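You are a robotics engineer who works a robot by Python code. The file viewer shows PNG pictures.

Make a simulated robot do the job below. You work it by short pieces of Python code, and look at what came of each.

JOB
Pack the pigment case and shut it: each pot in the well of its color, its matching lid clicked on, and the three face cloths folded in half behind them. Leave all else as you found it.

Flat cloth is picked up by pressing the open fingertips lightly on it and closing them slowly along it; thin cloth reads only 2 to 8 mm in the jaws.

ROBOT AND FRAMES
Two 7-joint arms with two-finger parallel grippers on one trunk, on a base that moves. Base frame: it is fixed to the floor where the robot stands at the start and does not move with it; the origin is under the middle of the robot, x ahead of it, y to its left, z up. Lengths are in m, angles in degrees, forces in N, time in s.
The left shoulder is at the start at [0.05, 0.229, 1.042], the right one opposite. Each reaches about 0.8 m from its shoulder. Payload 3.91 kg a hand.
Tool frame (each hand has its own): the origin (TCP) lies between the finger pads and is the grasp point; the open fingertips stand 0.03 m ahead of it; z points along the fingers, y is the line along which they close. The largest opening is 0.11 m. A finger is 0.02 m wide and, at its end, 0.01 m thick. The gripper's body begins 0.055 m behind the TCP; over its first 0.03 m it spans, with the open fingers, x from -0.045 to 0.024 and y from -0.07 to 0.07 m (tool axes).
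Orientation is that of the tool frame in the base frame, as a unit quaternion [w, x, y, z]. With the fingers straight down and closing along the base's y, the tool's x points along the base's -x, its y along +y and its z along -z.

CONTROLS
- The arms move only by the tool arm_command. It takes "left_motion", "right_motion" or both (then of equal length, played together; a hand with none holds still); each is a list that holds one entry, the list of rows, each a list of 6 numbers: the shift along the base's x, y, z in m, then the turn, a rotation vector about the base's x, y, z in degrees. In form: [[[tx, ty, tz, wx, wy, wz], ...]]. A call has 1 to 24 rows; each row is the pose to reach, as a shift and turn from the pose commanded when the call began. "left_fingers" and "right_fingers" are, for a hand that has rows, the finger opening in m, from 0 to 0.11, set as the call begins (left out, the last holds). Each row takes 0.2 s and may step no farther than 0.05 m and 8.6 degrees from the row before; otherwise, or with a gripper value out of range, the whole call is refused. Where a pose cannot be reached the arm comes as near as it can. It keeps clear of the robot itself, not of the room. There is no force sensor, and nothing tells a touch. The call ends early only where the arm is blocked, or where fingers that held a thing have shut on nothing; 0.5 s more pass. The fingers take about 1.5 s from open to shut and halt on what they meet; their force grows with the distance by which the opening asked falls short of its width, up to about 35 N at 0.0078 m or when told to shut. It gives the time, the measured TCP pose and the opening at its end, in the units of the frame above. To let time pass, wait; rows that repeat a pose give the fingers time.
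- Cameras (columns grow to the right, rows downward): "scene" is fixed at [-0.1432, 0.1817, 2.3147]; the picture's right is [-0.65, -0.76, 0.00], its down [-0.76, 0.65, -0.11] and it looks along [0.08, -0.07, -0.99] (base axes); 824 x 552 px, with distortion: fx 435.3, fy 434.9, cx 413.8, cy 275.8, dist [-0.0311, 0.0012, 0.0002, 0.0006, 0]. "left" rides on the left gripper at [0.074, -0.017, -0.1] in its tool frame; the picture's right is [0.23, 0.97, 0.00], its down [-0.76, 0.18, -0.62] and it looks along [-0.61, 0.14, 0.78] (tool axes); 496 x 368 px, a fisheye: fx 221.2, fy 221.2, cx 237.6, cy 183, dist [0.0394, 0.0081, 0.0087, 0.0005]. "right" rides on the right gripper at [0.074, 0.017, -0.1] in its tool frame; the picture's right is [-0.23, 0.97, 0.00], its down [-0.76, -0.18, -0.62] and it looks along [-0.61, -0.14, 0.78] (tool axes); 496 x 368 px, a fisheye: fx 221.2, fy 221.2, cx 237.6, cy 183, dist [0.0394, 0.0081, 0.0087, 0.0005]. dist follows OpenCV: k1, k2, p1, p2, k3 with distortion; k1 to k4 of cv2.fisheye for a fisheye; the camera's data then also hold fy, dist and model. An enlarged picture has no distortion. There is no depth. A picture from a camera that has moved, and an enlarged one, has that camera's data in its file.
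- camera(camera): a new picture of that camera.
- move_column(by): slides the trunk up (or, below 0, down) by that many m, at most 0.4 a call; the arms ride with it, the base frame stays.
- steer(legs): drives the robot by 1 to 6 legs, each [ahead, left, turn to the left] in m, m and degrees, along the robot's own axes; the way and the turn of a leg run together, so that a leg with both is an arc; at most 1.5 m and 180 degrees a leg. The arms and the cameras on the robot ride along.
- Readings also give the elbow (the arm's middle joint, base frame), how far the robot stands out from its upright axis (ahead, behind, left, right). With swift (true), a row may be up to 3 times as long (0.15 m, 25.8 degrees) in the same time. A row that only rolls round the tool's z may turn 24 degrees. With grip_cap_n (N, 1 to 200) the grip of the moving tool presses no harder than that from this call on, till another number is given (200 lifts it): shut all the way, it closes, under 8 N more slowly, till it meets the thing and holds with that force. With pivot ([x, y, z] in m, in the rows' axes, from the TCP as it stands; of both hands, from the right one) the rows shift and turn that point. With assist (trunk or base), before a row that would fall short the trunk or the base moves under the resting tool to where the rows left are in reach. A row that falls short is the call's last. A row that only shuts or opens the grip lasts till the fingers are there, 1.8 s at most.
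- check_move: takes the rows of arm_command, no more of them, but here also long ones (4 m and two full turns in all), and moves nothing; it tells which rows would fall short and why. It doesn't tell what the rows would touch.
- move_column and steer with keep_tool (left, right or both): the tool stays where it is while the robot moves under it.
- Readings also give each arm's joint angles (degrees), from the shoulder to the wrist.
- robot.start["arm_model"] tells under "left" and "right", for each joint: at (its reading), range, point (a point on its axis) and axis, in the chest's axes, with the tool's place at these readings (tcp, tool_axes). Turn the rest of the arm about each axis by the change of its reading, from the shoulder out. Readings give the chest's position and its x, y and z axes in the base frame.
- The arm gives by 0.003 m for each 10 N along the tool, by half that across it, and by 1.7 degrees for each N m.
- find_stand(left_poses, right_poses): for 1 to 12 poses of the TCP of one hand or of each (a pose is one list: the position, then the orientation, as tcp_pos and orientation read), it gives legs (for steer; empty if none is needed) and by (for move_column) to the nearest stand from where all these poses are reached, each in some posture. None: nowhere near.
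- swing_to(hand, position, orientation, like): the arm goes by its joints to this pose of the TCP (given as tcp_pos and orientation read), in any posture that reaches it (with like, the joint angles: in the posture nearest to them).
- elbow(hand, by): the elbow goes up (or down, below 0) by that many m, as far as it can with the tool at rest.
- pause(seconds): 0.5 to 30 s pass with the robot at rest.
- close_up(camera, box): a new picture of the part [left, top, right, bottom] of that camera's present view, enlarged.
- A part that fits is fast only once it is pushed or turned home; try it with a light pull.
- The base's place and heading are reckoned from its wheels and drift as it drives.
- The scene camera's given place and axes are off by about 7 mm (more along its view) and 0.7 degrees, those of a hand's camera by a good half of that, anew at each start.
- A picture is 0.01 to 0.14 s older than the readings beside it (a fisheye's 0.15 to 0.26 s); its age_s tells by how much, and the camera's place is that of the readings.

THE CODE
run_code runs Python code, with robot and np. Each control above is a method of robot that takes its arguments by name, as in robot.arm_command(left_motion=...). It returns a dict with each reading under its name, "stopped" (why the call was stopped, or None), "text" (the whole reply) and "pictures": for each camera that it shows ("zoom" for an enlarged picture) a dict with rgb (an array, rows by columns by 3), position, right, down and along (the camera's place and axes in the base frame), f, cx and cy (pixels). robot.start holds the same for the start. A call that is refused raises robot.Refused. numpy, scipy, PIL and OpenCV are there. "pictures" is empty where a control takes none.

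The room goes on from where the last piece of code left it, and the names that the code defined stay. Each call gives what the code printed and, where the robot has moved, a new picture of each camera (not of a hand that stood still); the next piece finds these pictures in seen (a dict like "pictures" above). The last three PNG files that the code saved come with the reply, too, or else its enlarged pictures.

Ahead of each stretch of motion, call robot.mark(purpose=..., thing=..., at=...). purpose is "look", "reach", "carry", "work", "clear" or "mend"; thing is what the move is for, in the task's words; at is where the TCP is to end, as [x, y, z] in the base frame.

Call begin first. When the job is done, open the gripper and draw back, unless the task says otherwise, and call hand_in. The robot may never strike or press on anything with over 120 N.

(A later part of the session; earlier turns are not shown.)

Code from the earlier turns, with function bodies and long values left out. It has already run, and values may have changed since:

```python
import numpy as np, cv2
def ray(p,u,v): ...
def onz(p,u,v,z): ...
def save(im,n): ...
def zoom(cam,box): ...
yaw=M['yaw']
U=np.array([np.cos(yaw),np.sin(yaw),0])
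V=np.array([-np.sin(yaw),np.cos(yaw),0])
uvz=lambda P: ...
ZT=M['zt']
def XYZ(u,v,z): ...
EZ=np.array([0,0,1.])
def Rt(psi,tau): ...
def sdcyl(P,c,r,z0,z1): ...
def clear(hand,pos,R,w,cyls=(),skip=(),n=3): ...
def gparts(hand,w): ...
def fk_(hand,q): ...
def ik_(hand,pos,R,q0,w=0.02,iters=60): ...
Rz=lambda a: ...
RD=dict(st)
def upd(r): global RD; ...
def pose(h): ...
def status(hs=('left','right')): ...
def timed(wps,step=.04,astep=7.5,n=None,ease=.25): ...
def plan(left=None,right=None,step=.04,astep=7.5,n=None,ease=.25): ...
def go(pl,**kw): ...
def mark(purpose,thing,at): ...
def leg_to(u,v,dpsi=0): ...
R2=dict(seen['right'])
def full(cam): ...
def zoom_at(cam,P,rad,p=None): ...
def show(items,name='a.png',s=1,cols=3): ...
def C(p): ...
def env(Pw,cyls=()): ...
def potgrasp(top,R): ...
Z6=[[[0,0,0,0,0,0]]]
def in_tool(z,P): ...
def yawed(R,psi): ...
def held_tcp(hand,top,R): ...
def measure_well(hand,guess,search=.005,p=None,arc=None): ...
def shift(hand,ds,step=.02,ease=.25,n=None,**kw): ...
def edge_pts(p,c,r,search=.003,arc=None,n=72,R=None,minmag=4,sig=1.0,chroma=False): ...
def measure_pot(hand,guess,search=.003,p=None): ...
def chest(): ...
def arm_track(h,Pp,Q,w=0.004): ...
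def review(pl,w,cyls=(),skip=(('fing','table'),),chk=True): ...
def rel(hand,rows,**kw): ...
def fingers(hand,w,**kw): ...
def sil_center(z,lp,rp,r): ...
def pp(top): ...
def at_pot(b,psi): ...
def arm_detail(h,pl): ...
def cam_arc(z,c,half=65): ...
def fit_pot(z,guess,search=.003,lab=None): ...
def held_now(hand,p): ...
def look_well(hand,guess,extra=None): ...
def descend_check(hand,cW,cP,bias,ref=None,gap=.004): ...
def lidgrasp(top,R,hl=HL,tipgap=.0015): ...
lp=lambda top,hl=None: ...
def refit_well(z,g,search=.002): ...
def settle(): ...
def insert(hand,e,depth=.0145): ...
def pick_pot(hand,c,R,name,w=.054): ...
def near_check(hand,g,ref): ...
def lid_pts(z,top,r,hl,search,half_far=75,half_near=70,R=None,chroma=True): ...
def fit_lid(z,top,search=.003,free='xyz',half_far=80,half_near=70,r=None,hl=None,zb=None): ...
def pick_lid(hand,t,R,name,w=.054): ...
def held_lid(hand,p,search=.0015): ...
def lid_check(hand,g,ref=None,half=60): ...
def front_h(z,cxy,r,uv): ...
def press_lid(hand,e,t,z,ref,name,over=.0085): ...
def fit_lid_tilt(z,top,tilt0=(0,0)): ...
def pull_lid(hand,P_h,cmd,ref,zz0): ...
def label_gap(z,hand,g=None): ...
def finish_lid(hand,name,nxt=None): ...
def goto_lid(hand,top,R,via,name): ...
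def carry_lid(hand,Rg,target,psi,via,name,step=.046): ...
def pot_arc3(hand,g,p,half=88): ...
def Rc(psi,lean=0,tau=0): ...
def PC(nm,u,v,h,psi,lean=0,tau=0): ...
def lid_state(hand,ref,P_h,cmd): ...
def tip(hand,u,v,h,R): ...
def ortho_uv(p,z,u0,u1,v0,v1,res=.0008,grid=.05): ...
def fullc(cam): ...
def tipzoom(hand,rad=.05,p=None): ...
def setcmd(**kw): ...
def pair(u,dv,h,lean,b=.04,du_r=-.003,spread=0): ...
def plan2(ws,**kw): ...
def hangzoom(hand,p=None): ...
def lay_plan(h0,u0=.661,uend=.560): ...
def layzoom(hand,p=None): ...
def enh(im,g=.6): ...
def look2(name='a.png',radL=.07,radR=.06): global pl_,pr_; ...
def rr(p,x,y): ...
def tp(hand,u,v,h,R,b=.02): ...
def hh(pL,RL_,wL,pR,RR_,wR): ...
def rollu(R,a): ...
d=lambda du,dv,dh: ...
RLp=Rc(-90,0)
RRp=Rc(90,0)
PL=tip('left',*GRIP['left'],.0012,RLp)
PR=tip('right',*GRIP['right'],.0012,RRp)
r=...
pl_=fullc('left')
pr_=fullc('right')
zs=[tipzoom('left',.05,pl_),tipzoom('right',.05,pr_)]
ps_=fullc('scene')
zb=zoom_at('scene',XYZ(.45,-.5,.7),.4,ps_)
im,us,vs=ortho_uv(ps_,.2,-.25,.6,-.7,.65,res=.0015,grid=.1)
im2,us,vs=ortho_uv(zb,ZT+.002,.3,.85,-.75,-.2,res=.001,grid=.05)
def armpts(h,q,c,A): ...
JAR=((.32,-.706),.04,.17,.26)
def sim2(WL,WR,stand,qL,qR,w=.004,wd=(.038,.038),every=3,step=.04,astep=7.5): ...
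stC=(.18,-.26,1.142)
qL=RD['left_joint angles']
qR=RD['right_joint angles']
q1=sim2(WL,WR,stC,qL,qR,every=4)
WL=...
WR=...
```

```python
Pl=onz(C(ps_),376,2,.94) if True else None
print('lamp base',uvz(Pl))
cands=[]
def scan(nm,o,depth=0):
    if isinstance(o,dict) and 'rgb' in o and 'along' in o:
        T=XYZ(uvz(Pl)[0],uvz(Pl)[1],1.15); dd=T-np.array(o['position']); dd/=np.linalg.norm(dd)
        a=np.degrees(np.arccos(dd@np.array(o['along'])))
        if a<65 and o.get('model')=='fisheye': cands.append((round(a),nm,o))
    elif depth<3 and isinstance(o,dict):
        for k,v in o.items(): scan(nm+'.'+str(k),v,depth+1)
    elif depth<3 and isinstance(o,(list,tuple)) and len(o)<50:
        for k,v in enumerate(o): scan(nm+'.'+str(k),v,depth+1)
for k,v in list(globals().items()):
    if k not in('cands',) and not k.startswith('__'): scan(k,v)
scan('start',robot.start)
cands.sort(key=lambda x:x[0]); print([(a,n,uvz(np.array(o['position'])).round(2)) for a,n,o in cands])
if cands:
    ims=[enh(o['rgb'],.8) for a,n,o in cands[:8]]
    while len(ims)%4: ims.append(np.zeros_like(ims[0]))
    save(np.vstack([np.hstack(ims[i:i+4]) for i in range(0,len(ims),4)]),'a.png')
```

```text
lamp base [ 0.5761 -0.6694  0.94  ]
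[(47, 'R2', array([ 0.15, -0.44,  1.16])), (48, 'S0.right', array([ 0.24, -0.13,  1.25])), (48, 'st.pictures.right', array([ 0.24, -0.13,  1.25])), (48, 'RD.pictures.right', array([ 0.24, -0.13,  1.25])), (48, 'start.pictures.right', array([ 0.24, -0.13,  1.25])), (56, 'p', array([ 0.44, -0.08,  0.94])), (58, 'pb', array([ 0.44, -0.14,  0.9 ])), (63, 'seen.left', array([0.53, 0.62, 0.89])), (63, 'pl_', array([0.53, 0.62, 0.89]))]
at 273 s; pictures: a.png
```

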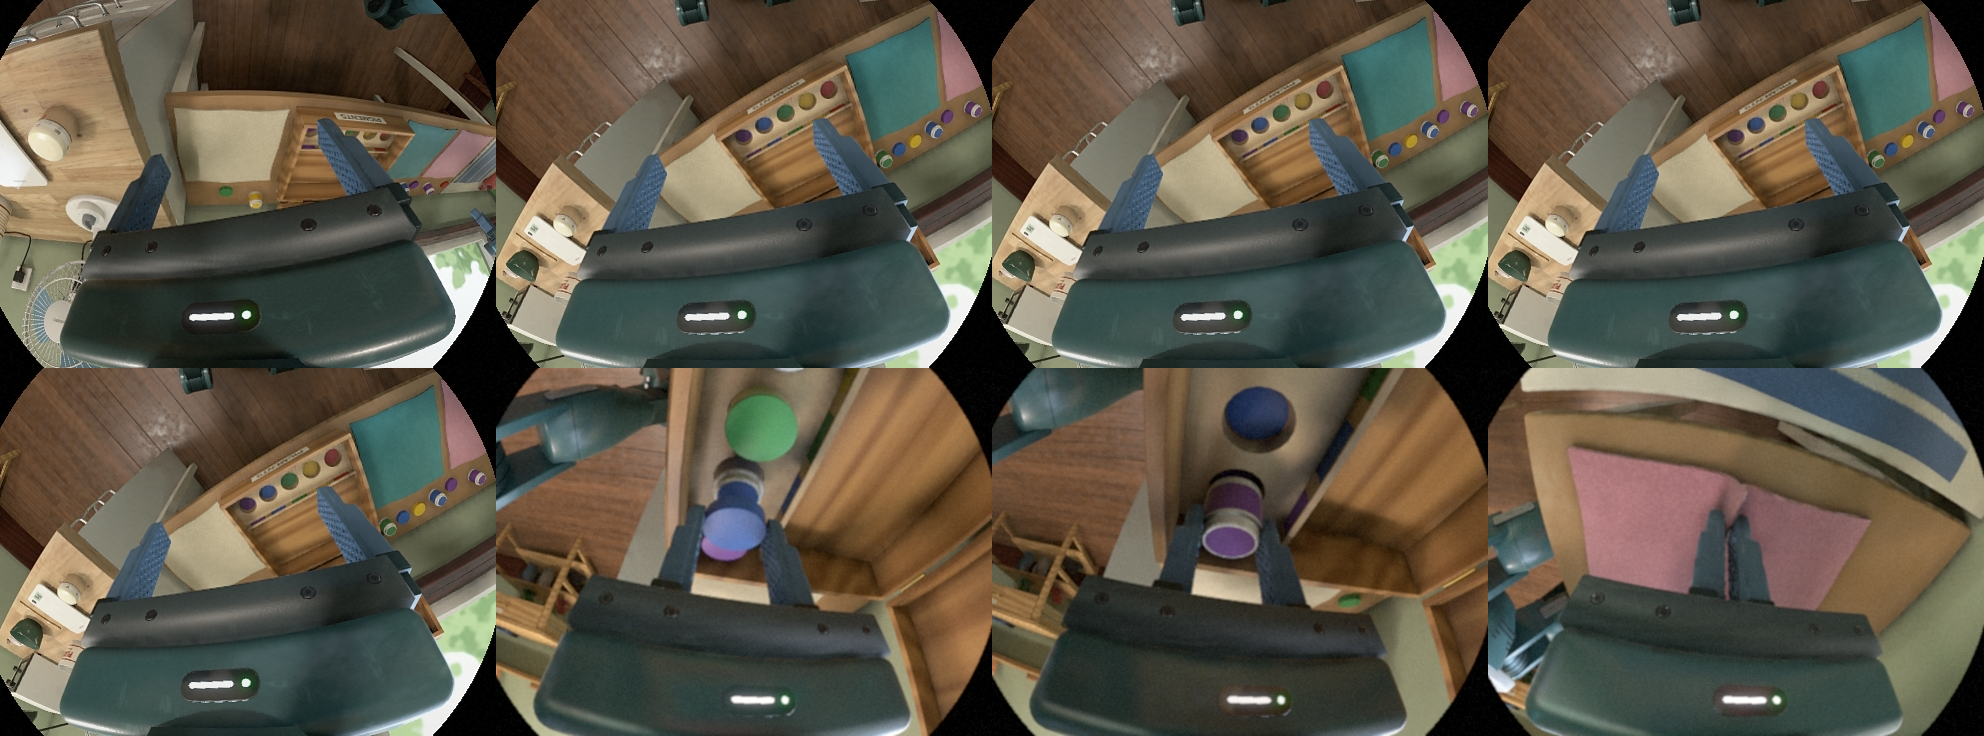

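```python
R2c=dict(R2); R2c['cam']='right'
im=cv2.resize(R2['rgb'][150:368,0:200],None,fx=5,fy=5,interpolation=cv2.INTER_CUBIC); save(im,'a.png')
im2,us,vs=ortho_uv(R2c,.93,.2,.9,-1.1,-.5,res=.001,grid=.05)
zf=zoom('scene',[300,0,450,100])
im3,us,vs=ortho_uv(zf,.93,.2,.9,-1.1,-.5,res=.001,grid=.05)
save(np.hstack([im2,im3]),'b.png'); save(zf['rgb'],'c.png')
print(uvz(np.array(C(R2c)['position'])))
```

```text
Traceback (most recent call last):
  File "code157", line 6, in <module>
    im3,us,vs=ortho_uv(zf,.93,.2,.9,-1.1,-.5,res=.001,grid=.05)
              ~~~~~~~~^^^^^^^^^^^^^^^^^^^^^^^^^^^^^^^^^^^^^^^^^
  File "code101", line 6, in ortho_uv
    P=A.reshape(-1,1)*U+B.reshape(-1,1)*V+EZ*z; q=C(p)
                                                  ~^^^
  File "code26", line 5, in C
    if p['cam']=='scene': return cs(p)
       ~^^^^^^^
KeyError: 'cam'
at 273 s; pictures: a.png
```

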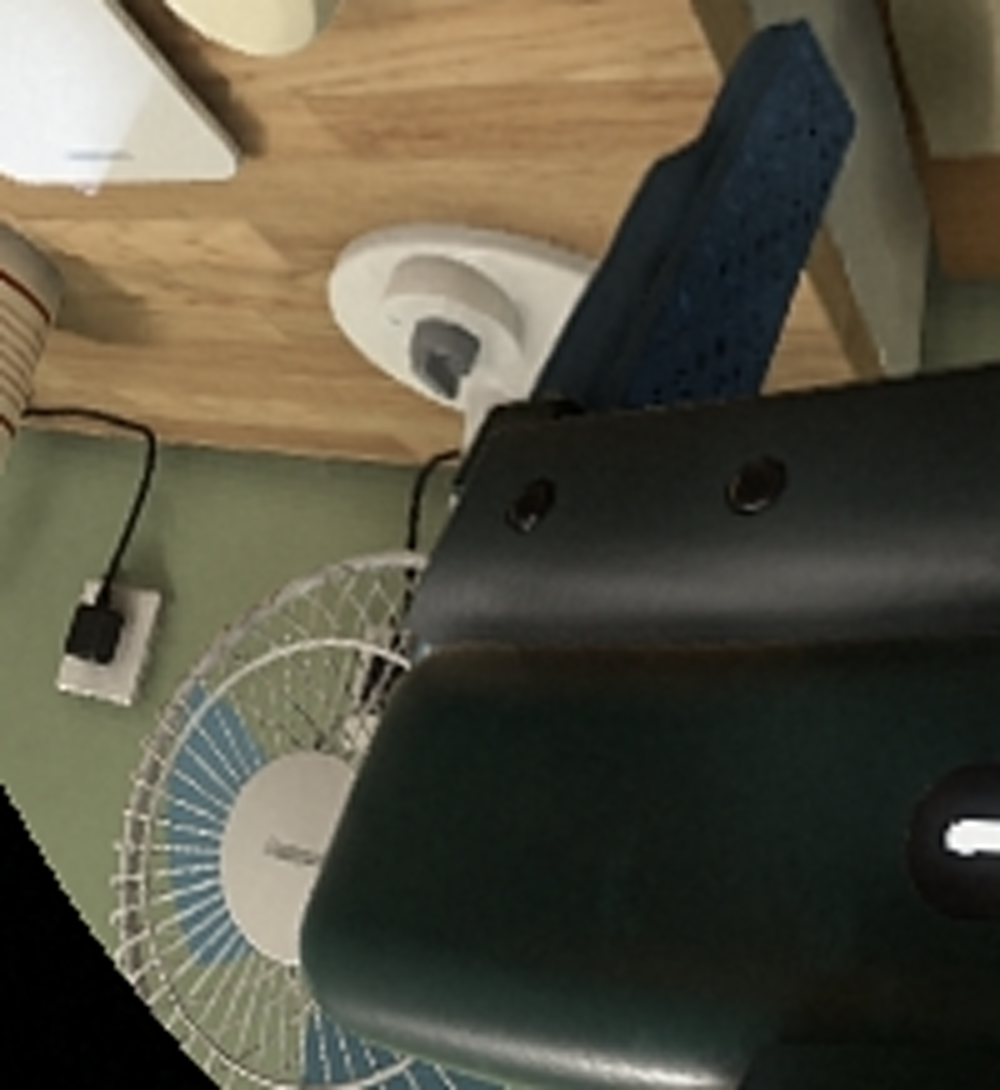

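```python
zf['cam']='scene'
im3,us,vs=ortho_uv(zf,.93,.2,.9,-1.1,-.5,res=.001,grid=.05)
save(np.hstack([im2,im3]),'b.png'); save(zf['rgb'],'c.png')
Cc=C(R2c); o=np.array(Cc['position']); print(uvz(o))
def r2(x,y): return ray(Cc,(x+.5)/5-.5,150+(y+.5)/5-.5)[1]
for nm,(x,y) in dict(hub=(305,860),rimbot=(400,552),rimright=(120,900),rim45=(220,640),knob=(445,355),stem=(485,410),baseL=(330,290)).items():
    dd=r2(x,y); print(nm,[uvz(o+dd*((uu-o@U)/(dd@U))).round(3).tolist() for uu in (.52,.56,.60,.64,.68)])
```

```text
[ 0.1471 -0.4408  1.1611]
hub [[0.52, -0.74, 1.175], [0.56, -0.772, 1.176], [0.6, -0.804, 1.178], [0.64, -0.836, 1.179], [0.68, -0.869, 1.181]]
rimbot [[0.52, -0.724, 1.056], [0.56, -0.754, 1.044], [0.6, -0.784, 1.033], [0.64, -0.815, 1.022], [0.68, -0.845, 1.01]]
rimright [[0.52, -0.826, 1.205], [0.56, -0.868, 1.21], [0.6, -0.909, 1.215], [0.64, -0.95, 1.22], [0.68, -0.992, 1.224]]
rim45 [[0.52, -0.804, 1.1], [0.56, -0.843, 1.093], [0.6, -0.882, 1.087], [0.64, -0.921, 1.08], [0.68, -0.96, 1.073]]
knob [[0.52, -0.727, 0.97], [0.56, -0.757, 0.95], [0.6, -0.788, 0.929], [0.64, -0.819, 0.909], [0.68, -0.849, 0.888]]
stem [[0.52, -0.699, 0.994], [0.56, -0.727, 0.976], [0.6, -0.755, 0.959], [0.64, -0.783, 0.941], [0.68, -0.81, 0.923]]
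baseL [[0.52, -0.803, 0.939], [0.56, -0.841, 0.915], [0.6, -0.88, 0.891], [0.64, -0.919, 0.867], [0.68, -0.958, 0.843]]
at 273 s; pictures: b.png, c.png
```

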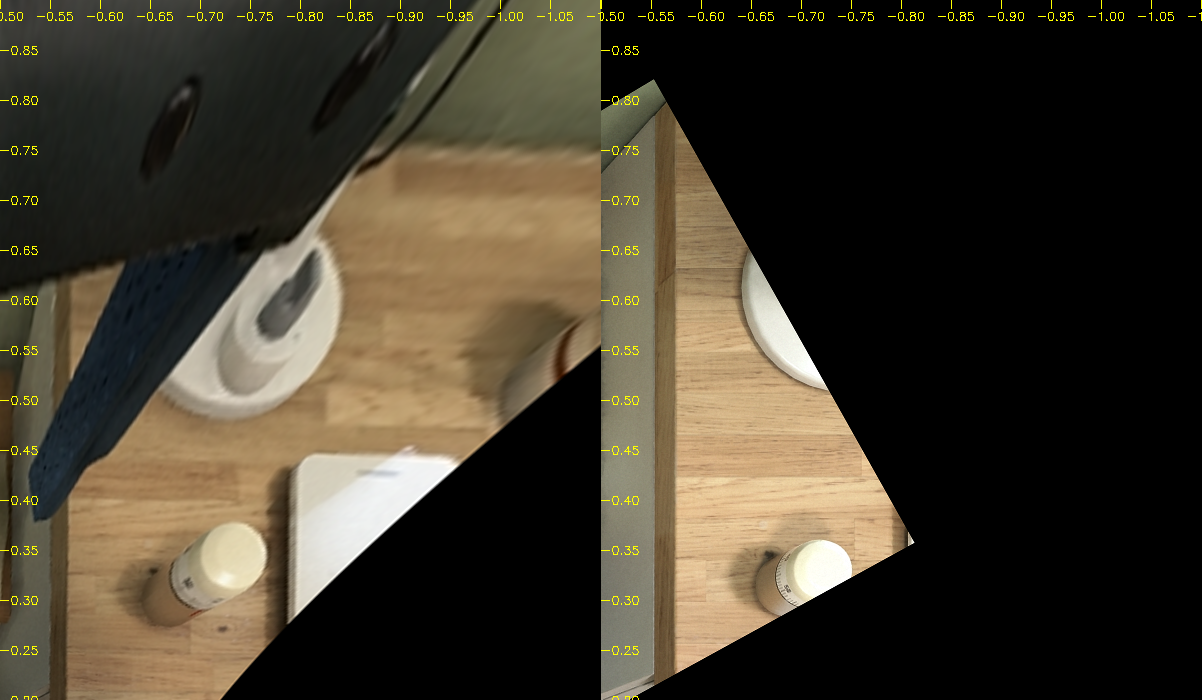

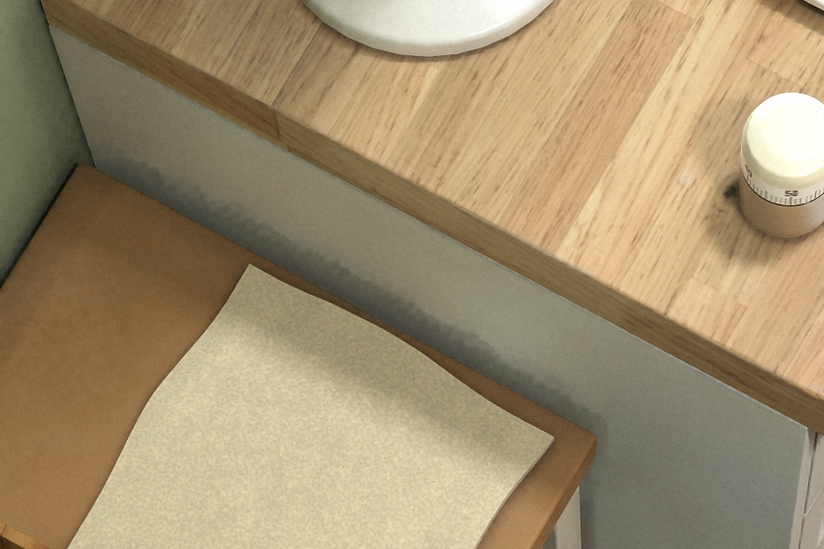

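```python
env_old=env
def env(Pw,cyls=()):
    D=env_old(Pw,cyls); P=np.stack([Pw@U,Pw@V,Pw[:,2]],1)
    def cu(c,r,u0,u1):
        a=np.hypot(P[:,1]-c[0],P[:,2]-c[1])-r; b=np.maximum(u0-P[:,0],P[:,0]-u1); return np.minimum(np.maximum(a,b),0)+np.hypot(np.maximum(a,0),np.maximum(b,0))
    D['fan']=np.minimum(cu((-.735,1.175),.135,.505,.63),cu((-.735,1.175),.07,.6,.74))
    D['fanbase']=sdcyl(P,(.6,-.735),.1,.92,.97)
    return D
def evalstand(stand,WL,WR,qL=None,qR=None,w=.004,step=.05,astep=9,wd=(.038,.038)):
    c=XYZ(*stand[:3]); A=Rz(yaw+np.radians(stand[3] if len(stand)>3 else 0))
    N=max(timed(W_,step,astep,ease=.01)[2] for W_ in (WL,WR)); T={h:timed(W_,step,astep,N,ease=.01)[:2] for h,W_ in (('left',WL),('right',WR))}
    q={'left':np.array(qL if qL is not None else [80,20,-90,110,75,-88,0],float),'right':np.array(qR if qR is not None else [80,20,-90,110,75,-88,0],float)}
    res={h:dict(m=99,e=0,c=(9,'')) for h in q}; aa=9
    for i in range(N):
        PP_={}
        for h,w_ in zip(('left','right'),wd):
            p,R=T[h][0][i],T[h][1][i].as_matrix()
            q[h],e,mg,el=ik_(h,A.T@(p-c),A.T@R,q[h],w=w,iters=40 if i==0 else 14)
            P,rad=armpts(h,q[h],c,A); D=env(P,[JAR]); k=min(D,key=lambda k:(D[k]-rad).min()); r_=res[h]
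            r_['m']=min(r_['m'],round(mg)); r_['e']=max(r_['e'],round(e,3)); r_['c']=min(r_['c'],(round(float((D[k]-rad).min()),3),k)); r_['fan']=min(r_.get('fan',9),round(float((D['fan']-rad).min()),3)); r_['el']=uvz(P[6]).round(2).tolist()
            G=np.vstack(list(gparts(h,w_).values()))[::9]@R.T+p; PP_[h]=(np.vstack([P,G]),np.r_[rad,np.zeros(len(G))])
        (a,ra),(b,rb)=PP_['left'],PP_['right']; aa=min(aa,(np.linalg.norm(a[:,None]-b[None],axis=2)-ra[:,None]-rb[None]).min())
    print(stand,'aa %.3f'%aa,'\n   L',np.round(q['left']).astype(int),res['left'],'\n   R',np.round(q['right']).astype(int),res['right'])
    return q['left'],q['right']
layL=[tp('left',.56,-.028,.205,RLp),tp('left',.655,-.028,.14,Rc(-90,12)),tp('left',.555,-.028,.036,Rc(-90,26))]
layR=[tp('right',.56,-.219,.205,RRp),tp('right',.655,-.219,.14,Rc(90,12)),tp('right',.555,-.219,.036,Rc(90,26))]
pkL=[tp('left',.545,-.05,.205,Rc(-80,5)),tp('left',.47,-.33,.205,Rt(-15,0),.06),tp('left',.456,-.435,.19,Rt(0,0)),tp('left',.456,-.435,0,Rt(0,0))]
pkR=[tp('right',.56,-.235,.205,Rc(100,5)),tp('right',.62,-.41,.205,Rt(165,0),.06),tp('right',.636,-.435,.19,Rt(180,0)),tp('right',.636,-.435,0,Rt(180,0))]
for st_ in [(.10,-.26,1.142,0),(.06,-.26,1.142,0),(.10,-.2,1.142,-12),(.12,-.16,1.142,-20)]:
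    q1=evalstand(st_,layL,layR); evalstand(st_,pkL,pkR,*q1); print()
```

```text
(0.1, -0.26, 1.142, 0) aa 0.081 
   L [ 69  59 -96 119  43 -65 -17] {'m': 25, 'e': 0, 'c': (0.08, 'lid'), 'fan': 0.517, 'el': [0.32, 0.22, 1.08]} 
   R [  80    7 -106   97   51  -77   10] {'m': 24, 'e': 0, 'c': (0.054, 'fan'), 'fan': 0.054, 'el': [0.45, -0.51, 1.08]}
(0.1, -0.26, 1.142, 0) aa 0.031 
   L [  76  -19 -107   66   82  -74   88] {'m': 4, 'e': 0, 'c': (0.08, 'cab'), 'fan': 0.121, 'el': [0.43, -0.15, 1.07]} 
   R [  77   29  -99   73   83  -72 -135] {'m': 24, 'e': 0, 'c': (-0.012, 'fan'), 'fan': -0.012, 'el': [0.42, -0.62, 1.08]}

(0.06, -0.26, 1.142, 0) aa 0.081 
   L [ 71  54 -95 111  47 -63 -22] {'m': 25, 'e': 0, 'c': (0.08, 'lid'), 'fan': 0.517, 'el': [0.29, 0.21, 1.08]} 
   R [  79    7 -104   89   52  -74    2] {'m': 22, 'e': 0, 'c': (0.081, 'lid'), 'fan': 0.083, 'el': [0.41, -0.5, 1.08]}
(0.06, -0.26, 1.142, 0) aa 0.013 
   L [  75  -20 -105   56   83  -74   79] {'m': 3, 'e': 0, 'c': (0.08, 'cab'), 'fan': 0.121, 'el': [0.38, -0.16, 1.06]} 
   R [  76   23  -96   58   85  -73 -143] {'m': 23, 'e': 0, 'c': (0.015, 'fan'), 'fan': 0.015, 'el': [0.39, -0.59, 1.07]}

(0.1, -0.2, 1.142, -12) aa 0.081 
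   L [ 67  65 -98 128  37 -71  -2] {'m': 16, 'e': 0, 'c': (0.08, 'lid'), 'fan': 0.517, 'el': [0.39, 0.25, 1.08]} 
   R [  79    4 -105   95   50  -73   -1] {'m': 19, 'e': 0, 'c': (0.081, 'lid'), 'fan': 0.095, 'el': [0.4, -0.5, 1.08]}
(0.1, -0.2, 1.142, -12) aa -0.006 
   L [  76  -16 -105   62   83  -74   93] {'m': 7, 'e': 0, 'c': (0.08, 'cab'), 'fan': 0.121, 'el': [0.45, -0.15, 1.06]} 
   R [  76   16  -97   56   85  -74 -150] {'m': 22, 'e': 0, 'c': (0.039, 'fan'), 'fan': 0.039, 'el': [0.38, -0.56, 1.07]}

(0.12, -0.16, 1.142, -20) aa 0.081 
   L [ 65  68 -99 135  32 -77   9] {'m': 9, 'e': 0, 'c': (0.08, 'lid'), 'fan': 0.517, 'el': [0.45, 0.26, 1.08]} 
   R [  79    4 -106   97   50  -71   -5] {'m': 16, 'e': 0, 'c': (0.081, 'lid'), 'fan': 0.116, 'el': [0.37, -0.5, 1.08]}
(0.12, -0.16, 1.142, -20) aa -0.025 
   L [  76  -14 -105   62   83  -74   99] {'m': 9, 'e': 0, 'c': (0.08, 'cab'), 'fan': 0.121, 'el': [0.48, -0.15, 1.06]} 
   R [  76    9  -97   49   85  -74 -158] {'m': 14, 'e': 0, 'c': (0.063, 'fan'), 'fan': 0.063, 'el': [0.36, -0.52, 1.07]}
at 273 s; pictures: none, as the robot has not moved
```

```python
pkL=[tp('left',.636,-.435,.205,Rt(-180,0)),tp('left',.636,-.435,0,Rt(-180,0))]
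pkR=[tp('right',.456,-.435,.205,Rt(0,0)),tp('right',.456,-.435,0,Rt(0,0))]
for st_ in [(.18,-.24,1.142,-25),(.18,-.24,1.142,-35),(.16,-.22,1.142,-45),(.17,-.20,1.142,-55),(.14,-.26,1.142,-35),(.20,-.26,1.142,-15)]:
    evalstand(st_,pkL,pkR,[80,20,-90,100,75,-88,-60],[80,20,-90,100,75,-88,50]); print()
```

```text
(0.18, -0.24, 1.142, -25) aa 0.070 
   L [ 74  10 -97  71  78 -76 -92] {'m': 24, 'e': 0, 'c': (0.05, 'lid'), 'fan': 0.112, 'el': [0.61, -0.15, 1.06]} 
   R [  73   27 -104  114   67  -77   67] {'m': 22, 'e': 0, 'c': (-0.02, 'cyl0'), 'fan': 0.077, 'el': [0.32, -0.69, 1.06]}

(0.18, -0.24, 1.142, -35) aa 0.070 
   L [ 74  25 -97  83  77 -75 -84] {'m': 24, 'e': 0, 'c': (0.014, 'lid'), 'fan': 0.112, 'el': [0.64, -0.15, 1.06]} 
   R [  75   15 -104  106   70  -77   60] {'m': 24, 'e': 0, 'c': (-0.018, 'cyl0'), 'fan': 0.091, 'el': [0.29, -0.68, 1.06]}

(0.16, -0.22, 1.142, -45) aa 0.070 
   L [ 73  37 -95  87  77 -74 -83] {'m': 24, 'e': 0, 'c': (0.007, 'lid'), 'fan': 0.112, 'el': [0.65, -0.15, 1.06]} 
   R [  75    4 -104   92   74  -76   46] {'m': 24, 'e': 0, 'c': (0.02, 'cyl0'), 'fan': 0.113, 'el': [0.24, -0.63, 1.06]}

(0.17, -0.2, 1.142, -55) aa 0.070 
   L [ 71  49 -94  95  75 -73 -76] {'m': 23, 'e': 0, 'c': (-0.023, 'lid'), 'fan': 0.112, 'el': [0.69, -0.15, 1.07]} 
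   R [  75   -3 -104   85   76  -76   37] {'m': 20, 'e': 0, 'c': (0.063, 'cyl0'), 'fan': 0.118, 'el': [0.21, -0.59, 1.06]}

(0.14, -0.26, 1.142, -35) aa 0.070 
   L [ 74  29 -95  80  78 -75 -92] {'m': 24, 'e': 0, 'c': (0.051, 'lid'), 'fan': 0.112, 'el': [0.61, -0.15, 1.06]} 
   R [  75    8 -103   96   73  -77   57] {'m': 24, 'e': 0, 'c': (-0.016, 'cyl0'), 'fan': 0.096, 'el': [0.28, -0.67, 1.06]}

(0.2, -0.26, 1.142, -15) aa 0.070 
   L [ 74   0 -99  67  78 -76 -95] {'m': 23, 'e': 0, 'c': (0.065, 'lid'), 'fan': 0.112, 'el': [0.59, -0.15, 1.05]} 
   R [  71   36 -105  125   62  -79   79] {'m': 10, 'e': 0, 'c': (-0.017, 'cyl0'), 'fan': 0.044, 'el': [0.38, -0.72, 1.05]}
at 273 s; pictures: none, as the robot has not moved
```

```python
import time,io,contextlib
def pairrot(cu,cv,h,ang,half=.092,lean=0,b=.05):
    # ang 0: left hand on the left; ang -90: left hand at the rear
    a=np.radians(ang); e=np.array([-np.sin(a),np.cos(a)])
    Ra,Rb=Rc(-90+ang,lean),Rc(90+ang,lean)
    return tp('left',cu+half*e[0],cv+half*e[1],h,Ra,b),tp('right',cu-half*e[0],cv-half*e[1],h,Rb,b)
ws=[pairrot(.546,-.435,0,-90),pairrot(.546,-.435,.205,-90),pairrot(.55,-.3,.215,-50),pairrot(.58,-.125,.205,0),pairrot(.655,-.125,.145,0,lean=12),pairrot(.555,-.125,.04,0,lean=24)]
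WLa=[w[0] for w in ws]; WRa=[w[1] for w in ws]
t0=time.time()
for st_ in [(.14,-.24,1.22,-20),(.14,-.24,1.22,-28),(.11,-.24,1.20,-25),(.16,-.26,1.22,-15),(.13,-.27,1.20,-20),(.13,-.22,1.24,-25)]:
    evalstand(st_,WLa,WRa,[74,15,-97,71,78,-76,-92],[73,20,-104,104,67,-77,60],step=.06,astep=14); print()
print(time.time()-t0)
```

```text
(0.14, -0.24, 1.22, -20) aa 0.049 
   L [  51   77 -102  129   19  -60    9] {'m': 15, 'e': 0, 'c': (0.079, 'lid'), 'fan': 0.113, 'el': [0.43, 0.22, 1.16]} 
   R [  71  -12 -113   81   48  -67    0] {'m': 4, 'e': 0, 'c': (0.04, 'cyl0'), 'fan': 0.047, 'el': [0.4, -0.49, 1.12]}

(0.14, -0.24, 1.22, -28) aa 0.049 
   L [  52   86 -110  132   12  -58   18] {'m': 12, 'e': 0, 'c': (0.079, 'lid'), 'fan': 0.113, 'el': [0.46, 0.2, 1.19]} 
   R [  66  -19 -110   75   46  -68   -9] {'m': 0, 'e': np.float64(0.114), 'c': (0.037, 'cyl0'), 'fan': 0.079, 'el': [0.36, -0.48, 1.1]}

(0.11, -0.24, 1.2, -25) aa 0.049 
   L [  56   85 -104  130   24  -57    7] {'m': 14, 'e': 0, 'c': (0.079, 'lid'), 'fan': 0.113, 'el': [0.41, 0.21, 1.17]} 
   R [  70  -18 -109   72   51  -67  -11] {'m': 0, 'e': np.float64(0.132), 'c': (0.033, 'cyl0'), 'fan': 0.095, 'el': [0.35, -0.48, 1.1]}

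(0.16, -0.26, 1.22, -15) aa 0.049 
   L [  51   76 -102  129   19  -60    5] {'m': 15, 'e': 0, 'c': (0.079, 'lid'), 'fan': 0.113, 'el': [0.41, 0.22, 1.16]} 
   R [  72  -11 -115   86   47  -70    8] {'m': 9, 'e': 0, 'c': (0.002, 'fan'), 'fan': 0.002, 'el': [0.44, -0.49, 1.12]}

(0.13, -0.27, 1.2, -20) aa 0.049 
   L [  57   85 -105  130   24  -56    3] {'m': 14, 'e': 0, 'c': (0.079, 'lid'), 'fan': 0.113, 'el': [0.39, 0.2, 1.17]} 
   R [  72  -18 -111   76   51  -68   -2] {'m': 0, 'e': np.float64(0.054), 'c': (0.027, 'cyl0'), 'fan': 0.048, 'el': [0.39, -0.49, 1.11]}

(0.13, -0.22, 1.24, -25) aa 0.049 
   L [  47   77 -102  127   16  -60   16] {'m': 17, 'e': 0, 'c': (0.079, 'lid'), 'fan': 0.113, 'el': [0.45, 0.21, 1.18]} 
   R [  67  -14 -113   75   46  -64   -7] {'m': 0, 'e': np.float64(0.032), 'c': (0.053, 'cyl0'), 'fan': 0.084, 'el': [0.36, -0.48, 1.12]}

1.7971394062042236
at 273 s; pictures: none, as the robot has not moved
```

```python
for st_ in [(.16,-.22,1.24,0),(.14,-.22,1.24,0),(.16,-.20,1.24,0)]:
    evalstand(st_,layL,layR)
print()
ws=[pairrot(.546,-.435,0,-90),pairrot(.546,-.435,.19,-90),pairrot(.55,-.325,.215,-30)]
WLa=[w[0] for w in ws]; WRa=[w[1] for w in ws]
for st_ in [(.16,-.22,1.24,-30),(.16,-.22,1.24,-25),(.16,-.22,1.24,-35),(.14,-.22,1.24,-30),(.16,-.20,1.24,-32)]:
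    evalstand(st_,WLa[:2],WRa[:2],[74,15,-97,71,78,-76,-92],[73,20,-104,104,67,-77,60],step=.06,astep=14)
    evalstand(st_,WLa[1:],WRa[1:],[74,15,-97,71,78,-76,-92],[73,20,-104,104,67,-77,60],step=.06,astep=14); print()
```

```text
(0.16, -0.22, 1.24, 0) aa 0.081 
   L [  54   51 -101  117   22  -65   -2] {'m': 27, 'e': 0, 'c': (0.08, 'lid'), 'fan': 0.517, 'el': [0.38, 0.24, 1.11]} 
   R [  64   13 -110  101   32  -77   15] {'m': 30, 'e': 0, 'c': (0.03, 'fan'), 'fan': 0.03, 'el': [0.48, -0.5, 1.1]}
(0.14, -0.22, 1.24, 0) aa 0.081 
   L [  55   49 -100  114   24  -64   -4] {'m': 30, 'e': 0, 'c': (0.08, 'lid'), 'fan': 0.517, 'el': [0.37, 0.23, 1.11]} 
   R [  64   13 -109   98   33  -75   12] {'m': 31, 'e': 0, 'c': (0.036, 'fan'), 'fan': 0.036, 'el': [0.46, -0.5, 1.1]}
(0.16, -0.2, 1.24, 0) aa 0.081 
   L [  55   47 -102  116   22  -67    0] {'m': 28, 'e': 0, 'c': (0.08, 'lid'), 'fan': 0.517, 'el': [0.39, 0.24, 1.11]} 
   R [  64   17 -110  104   31  -77   14] {'m': 30, 'e': 0, 'c': (0.031, 'fan'), 'fan': 0.031, 'el': [0.48, -0.5, 1.1]}

(0.16, -0.22, 1.24, -30) aa 0.074 
   L [ 81  17 -89  75  82 -86 -91] {'m': 29, 'e': 0, 'c': (0.073, 'lid'), 'fan': 0.11, 'el': [0.61, -0.14, 1.19]} 
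   R [ 80  24 -93 113  79 -87  59] {'m': 28, 'e': 0, 'c': (0.046, 'cyl0'), 'fan': 0.096, 'el': [0.28, -0.68, 1.19]}
(0.16, -0.22, 1.24, -30) aa 0.051 
   L [ 84  52 -92 119  83 -86 -23] {'m': 25, 'e': 0, 'c': (0.082, 'lid'), 'fan': 0.147, 'el': [0.61, 0.05, 1.22]} 
   R [ 89  14 -96 101  88 -84  -3] {'m': 31, 'e': 0, 'c': (0.08, 'fan'), 'fan': 0.08, 'el': [0.33, -0.64, 1.23]}

(0.16, -0.22, 1.24, -25) aa 0.074 
   L [ 81   9 -89  68  81 -86 -95] {'m': 25, 'e': 0, 'c': (0.084, 'lid'), 'fan': 0.11, 'el': [0.59, -0.14, 1.19]} 
   R [ 80  30 -93 117  79 -87  62] {'m': 27, 'e': 0, 'c': (0.046, 'cyl0'), 'fan': 0.09, 'el': [0.3, -0.69, 1.19]}
(0.16, -0.22, 1.24, -25) aa 0.051 
   L [ 84  45 -92 114  84 -86 -26] {'m': 29, 'e': 0, 'c': (0.089, 'lid'), 'fan': 0.147, 'el': [0.6, 0.05, 1.21]} 
   R [ 89  20 -96 106  87 -84   1] {'m': 29, 'e': 0, 'c': (0.07, 'fan'), 'fan': 0.07, 'el': [0.34, -0.65, 1.23]}

(0.16, -0.22, 1.24, -35) aa 0.074 
   L [ 81  24 -89  81  82 -86 -88] {'m': 29, 'e': 0, 'c': (0.06, 'lid'), 'fan': 0.11, 'el': [0.63, -0.14, 1.19]} 
   R [ 80  18 -93 108  80 -88  55] {'m': 27, 'e': 0, 'c': (0.049, 'cyl0'), 'fan': 0.103, 'el': [0.27, -0.67, 1.19]}
(0.16, -0.22, 1.24, -35) aa 0.051 
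   L [ 83  60 -91 123  83 -86 -22] {'m': 21, 'e': 0, 'c': (0.072, 'lid'), 'fan': 0.147, 'el': [0.62, 0.05, 1.22]} 
   R [ 89   8 -96  96  88 -84  -7] {'m': 31, 'e': 0, 'c': (0.09, 'fan'), 'fan': 0.09, 'el': [0.31, -0.63, 1.23]}

(0.14, -0.22, 1.24, -30) aa 0.074 
   L [ 81  16 -89  70  82 -86 -95] {'m': 29, 'e': 0, 'c': (0.083, 'lid'), 'fan': 0.11, 'el': [0.59, -0.14, 1.19]} 
   R [ 81  22 -92 108  80 -87  56] {'m': 28, 'e': 0, 'c': (0.05, 'cyl0'), 'fan': 0.101, 'el': [0.27, -0.67, 1.19]}
(0.14, -0.22, 1.24, -30) aa 0.051 
   L [ 83  53 -91 115  84 -86 -27] {'m': 29, 'e': 0, 'c': (0.089, 'lid'), 'fan': 0.147, 'el': [0.59, 0.05, 1.22]} 
   R [ 88  12 -96  96  88 -84  -6] {'m': 31, 'e': 0, 'c': (0.088, 'fan'), 'fan': 0.088, 'el': [0.31, -0.63, 1.23]}

(0.16, -0.2, 1.24, -32) aa 0.074 
   L [ 81  16 -89  72  82 -86 -91] {'m': 29, 'e': 0, 'c': (0.073, 'lid'), 'fan': 0.11, 'el': [0.61, -0.14, 1.19]} 
   R [ 81  25 -93 111  80 -87  54] {'m': 28, 'e': 0, 'c': (0.055, 'cyl0'), 'fan': 0.105, 'el': [0.26, -0.67, 1.19]}
(0.16, -0.2, 1.24, -32) aa 0.051 
   L [ 83  52 -91 118  83 -86 -21] {'m': 26, 'e': 0, 'c': (0.078, 'lid'), 'fan': 0.147, 'el': [0.62, 0.05, 1.22]} 
   R [ 89  14 -96  99  88 -84  -7] {'m': 31, 'e': 0, 'c': (0.09, 'fan'), 'fan': 0.09, 'el': [0.31, -0.63, 1.23]}
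at 273 s; pictures: none, as the robot has not moved
```

```python
for st_ in [(.16,-.04,1.24,0),(.16,-.08,1.24,0),(.14,-.08,1.24,0),(.14,-.12,1.22,0),(.14,-.10,1.22,-8),(.16,-.08,1.142,0),(.14,-.12,1.22,-12)]:
    evalstand(st_,layL,layR)
```

```text
(0.16, -0.04, 1.24, 0) aa 0.081 
   L [  63   15 -110  103   30  -77   15] {'m': 31, 'e': 0, 'c': (0.08, 'lid'), 'fan': 0.517, 'el': [0.48, 0.25, 1.1]} 
   R [  56   48 -102  117   22  -67   -1] {'m': 27, 'e': 0, 'c': (0.08, 'fan'), 'fan': 0.08, 'el': [0.39, -0.49, 1.11]}
(0.16, -0.08, 1.24, 0) aa 0.081 
   L [  61   23 -109  107   27  -76   12] {'m': 31, 'e': 0, 'c': (0.08, 'lid'), 'fan': 0.517, 'el': [0.46, 0.25, 1.09]} 
   R [  58   41 -104  116   23  -71    4] {'m': 28, 'e': 0, 'c': (0.059, 'fan'), 'fan': 0.059, 'el': [0.42, -0.5, 1.1]}
(0.14, -0.08, 1.24, 0) aa 0.081 
   L [  62   23 -107  104   29  -74    9] {'m': 32, 'e': 0, 'c': (0.08, 'lid'), 'fan': 0.517, 'el': [0.45, 0.25, 1.1]} 
   R [  59   40 -103  112   26  -69    1] {'m': 32, 'e': 0, 'c': (0.072, 'fan'), 'fan': 0.072, 'el': [0.4, -0.49, 1.11]}
(0.14, -0.12, 1.22, 0) aa 0.081 
   L [  63   31 -106  111   29  -74    6] {'m': 30, 'e': 0, 'c': (0.08, 'lid'), 'fan': 0.517, 'el': [0.43, 0.25, 1.09]} 
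   R [  64   33 -105  112   30  -74    5] {'m': 30, 'e': 0, 'c': (0.053, 'fan'), 'fan': 0.053, 'el': [0.43, -0.5, 1.1]}
(0.14, -0.1, 1.22, -8) aa 0.081 
   L [  62   36 -105  115   27  -77   13] {'m': 29, 'e': 0, 'c': (0.08, 'lid'), 'fan': 0.517, 'el': [0.47, 0.26, 1.09]} 
   R [  65   28 -105  108   32  -70   -1] {'m': 31, 'e': 0, 'c': (0.081, 'lid'), 'fan': 0.082, 'el': [0.39, -0.5, 1.09]}
(0.16, -0.08, 1.142, 0) aa 0.081 
   L [  77   25 -108  120   42  -82   15] {'m': 24, 'e': 0, 'c': (0.08, 'lid'), 'fan': 0.517, 'el': [0.49, 0.26, 1.07]} 
   R [  73   44 -104  128   37  -79    4] {'m': 16, 'e': 0, 'c': (0.056, 'fan'), 'fan': 0.056, 'el': [0.43, -0.51, 1.07]}
(0.14, -0.12, 1.22, -12) aa 0.081 
   L [  59   45 -104  120   25  -77   13] {'m': 24, 'e': 0, 'c': (0.08, 'lid'), 'fan': 0.517, 'el': [0.47, 0.25, 1.1]} 
   R [  66   20 -107  103   34  -70   -2] {'m': 30, 'e': 0, 'c': (0.081, 'lid'), 'fan': 0.087, 'el': [0.39, -0.49, 1.09]}
at 273 s; pictures: none, as the robot has not moved
```

```python
stL=(.14,-.12,1.24,-12)
def relpose(P,R,st_from,st_to):
    # pose that the tool must have now (base at st_from) to be at P,R when the base is at st_to
    A0=Rz(yaw+np.radians(st_from[3])); A1=Rz(yaw+np.radians(st_to[3])); M=A0@A1.T
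    return XYZ(st_from[0],st_from[1],0)+M@(P-XYZ(st_to[0],st_to[1],0)),M@R
def standnow():
    x,y,hd=RD['robot x, y, heading']; c=np.array(RD['chest position']); A=np.array(RD['chest axes']).T
    return (c@U,c@V,c[2],np.degrees(np.arctan2(A[1,0],A[0,0])-yaw))
mark('carry','pink face cloth',PL+EZ*.1)
upd(robot.move_column(by=.10)); status(); print(standnow())
sn=standnow()
TL=relpose(tip('left',.575,-.029,.205,RLp),RLp,sn,stL); TR=relpose(tip('right',.572,-.219,.205,RRp),RRp,sn,stL)
pL,Ra=pose('left'); pR,Rb=pose('right')
pl=plan(left=[(pL+EZ*.05,Ra,.04),TL],right=[(pR+EZ*.05,Rb,.04),TR],step=.03,astep=4)
review(pl,.006,chk=True)
print([round(np.linalg.norm(a-b),4) for a,b in zip(pl['left'][1],pl['right'][1])],np.linalg.norm(PL-PR))
```

```text
left uvh [0.5439 0.5506 0.1326] yaw/tilt/roll [-90.    0.1   0.3] w 0.0053 q [ 69  69 -97 115  70 -69 -40] elbow [0.35 0.75 1.19]
right uvh [0.538  0.3608 0.1369] yaw/tilt/roll [90.2  0.   0.2] w 0.0053 q [ 70  -6 -98  81  71 -82  -1] elbow [0.52 0.07 1.13]
t 274.6 base [0.0849, 0.2855, 19.9] chest [0.0861, 0.2888, 1.2408]
(np.float64(0.18032390547590507), np.float64(0.24145794481424057), np.float64(1.2408), np.float64(-0.16051444528644285))
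left 10 rows; hand [((0.1424, 'body', 'sill'), 9), ((0.143, 'body', 'sill'), 8)] | arm (0.178, 'wall', 27, np.float64(0.0), [0.45, 0.69, 1.2]) min joint margin 24 max err 0.0 q end [ 79  48 -88 114  81 -88 -12]
right 10 rows; hand [((0.1145, 'body', 'sill'), 9), ((0.1157, 'body', 'sill'), 8)] | arm (0.141, 'wall', 28, np.float64(0.0), [0.53, -0.05, 1.21]) min joint margin 17 max err 0.0 q end [ 84  16 -92  91  84 -87 -26]
every row is in reach
[np.float64(0.19), np.float64(0.1901), np.float64(0.1908), np.float64(0.1913), np.float64(0.1908), np.float64(0.1903), np.float64(0.19), np.float64(0.1899), np.float64(0.19), np.float64(0.1901)] 0.19115961916681046
at 275 s; pictures: scene, right, left
```

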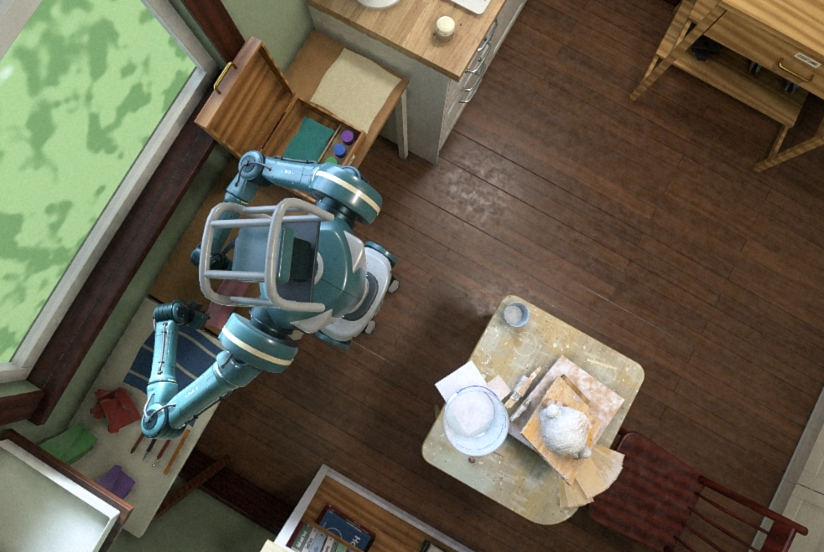

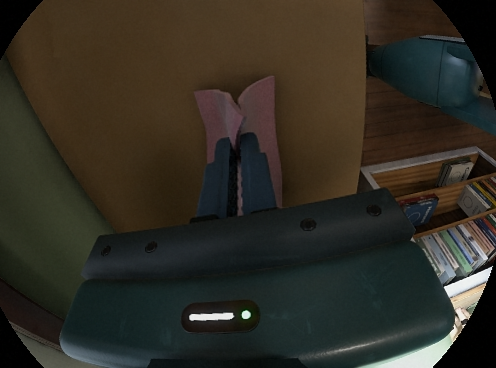

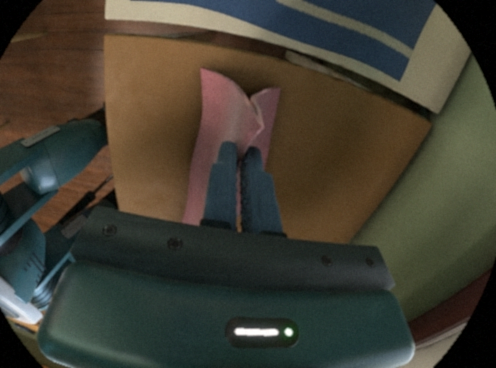

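```python
mark('carry','pink face cloth',TL[0])
go(pl); status()
def drivecheck(leg,n=12,wd=.01):
    x,y,hd=RD['robot x, y, heading']; c,A=chest(); sn=standnow(); out=[]
    pts={}
    for h in ('left','right'):
        p,R=pose(h); P,rad=armpts(h,np.array(RD[h+'_joint angles']),c,A); G=np.vstack(list(gparts(h,wd).values()))[::3]@R.T+p
        pts[h]=(np.vstack([P,G]),np.r_[rad,np.zeros(len(G))])
    o=np.array([c[0],c[1],0]); A0=Rz(yaw+np.radians(sn[3]))
    for s in np.linspace(0,1,n+1):
        th=np.radians(leg[2])*s; M=np.eye(2) if abs(th)<1e-6 else np.array([[np.sin(th),-(1-np.cos(th))],[1-np.cos(th),np.sin(th)]])/th
        t=A0@np.r_[M@np.array(leg[:2])*s,0]
        for h,(P,rad) in pts.items():
            Q=(P-o)@Rz(th).T+o+t; D=env(Q,[JAR]); k=min(D,key=lambda k:(D[k]-rad).min()); out.append((round(float((D[k]-rad).min()),3),k,h,round(s,2)))
    print('drive',leg,sorted(out)[:3],'end',uvz(o+t).round(3))
leg=leg_to(stL[0],stL[1],stL[3]); drivecheck(leg)
look2()
zs=[hangzoom('left',pl_),hangzoom('right',pr_)]
save(np.hstack([cv2.resize(enh(q['rgb'],.7),(800,800)) for q in zs]),'b.png')
```

```text
left uvh [0.5872 0.4201 0.2365] yaw/tilt/roll [-78.3  -0.   -0.4] w 0.0053 q [ 80  48 -89 114  81 -87 -12] elbow [0.45 0.69 1.2 ]
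right uvh [0.6226 0.2328 0.2428] yaw/tilt/roll [101.5  -0.1  -0.2] w 0.0053 q [ 81  16 -89  92  82 -89 -26] elbow [ 0.53 -0.05  1.2 ]
t 277.1 base [0.0849, 0.2855, 19.9] chest [0.0857, 0.2888, 1.2424]
drive [0.0004, -0.3614, -11.75] [(0.05, 'lid', 'right', np.float64(0.42)), (0.054, 'lid', 'right', np.float64(0.5)), (0.058, 'lid', 'right', np.float64(0.33))] end [ 0.142 -0.117  0.   ]
at 278 s; pictures: scene, right, left, a.png, b.png
```

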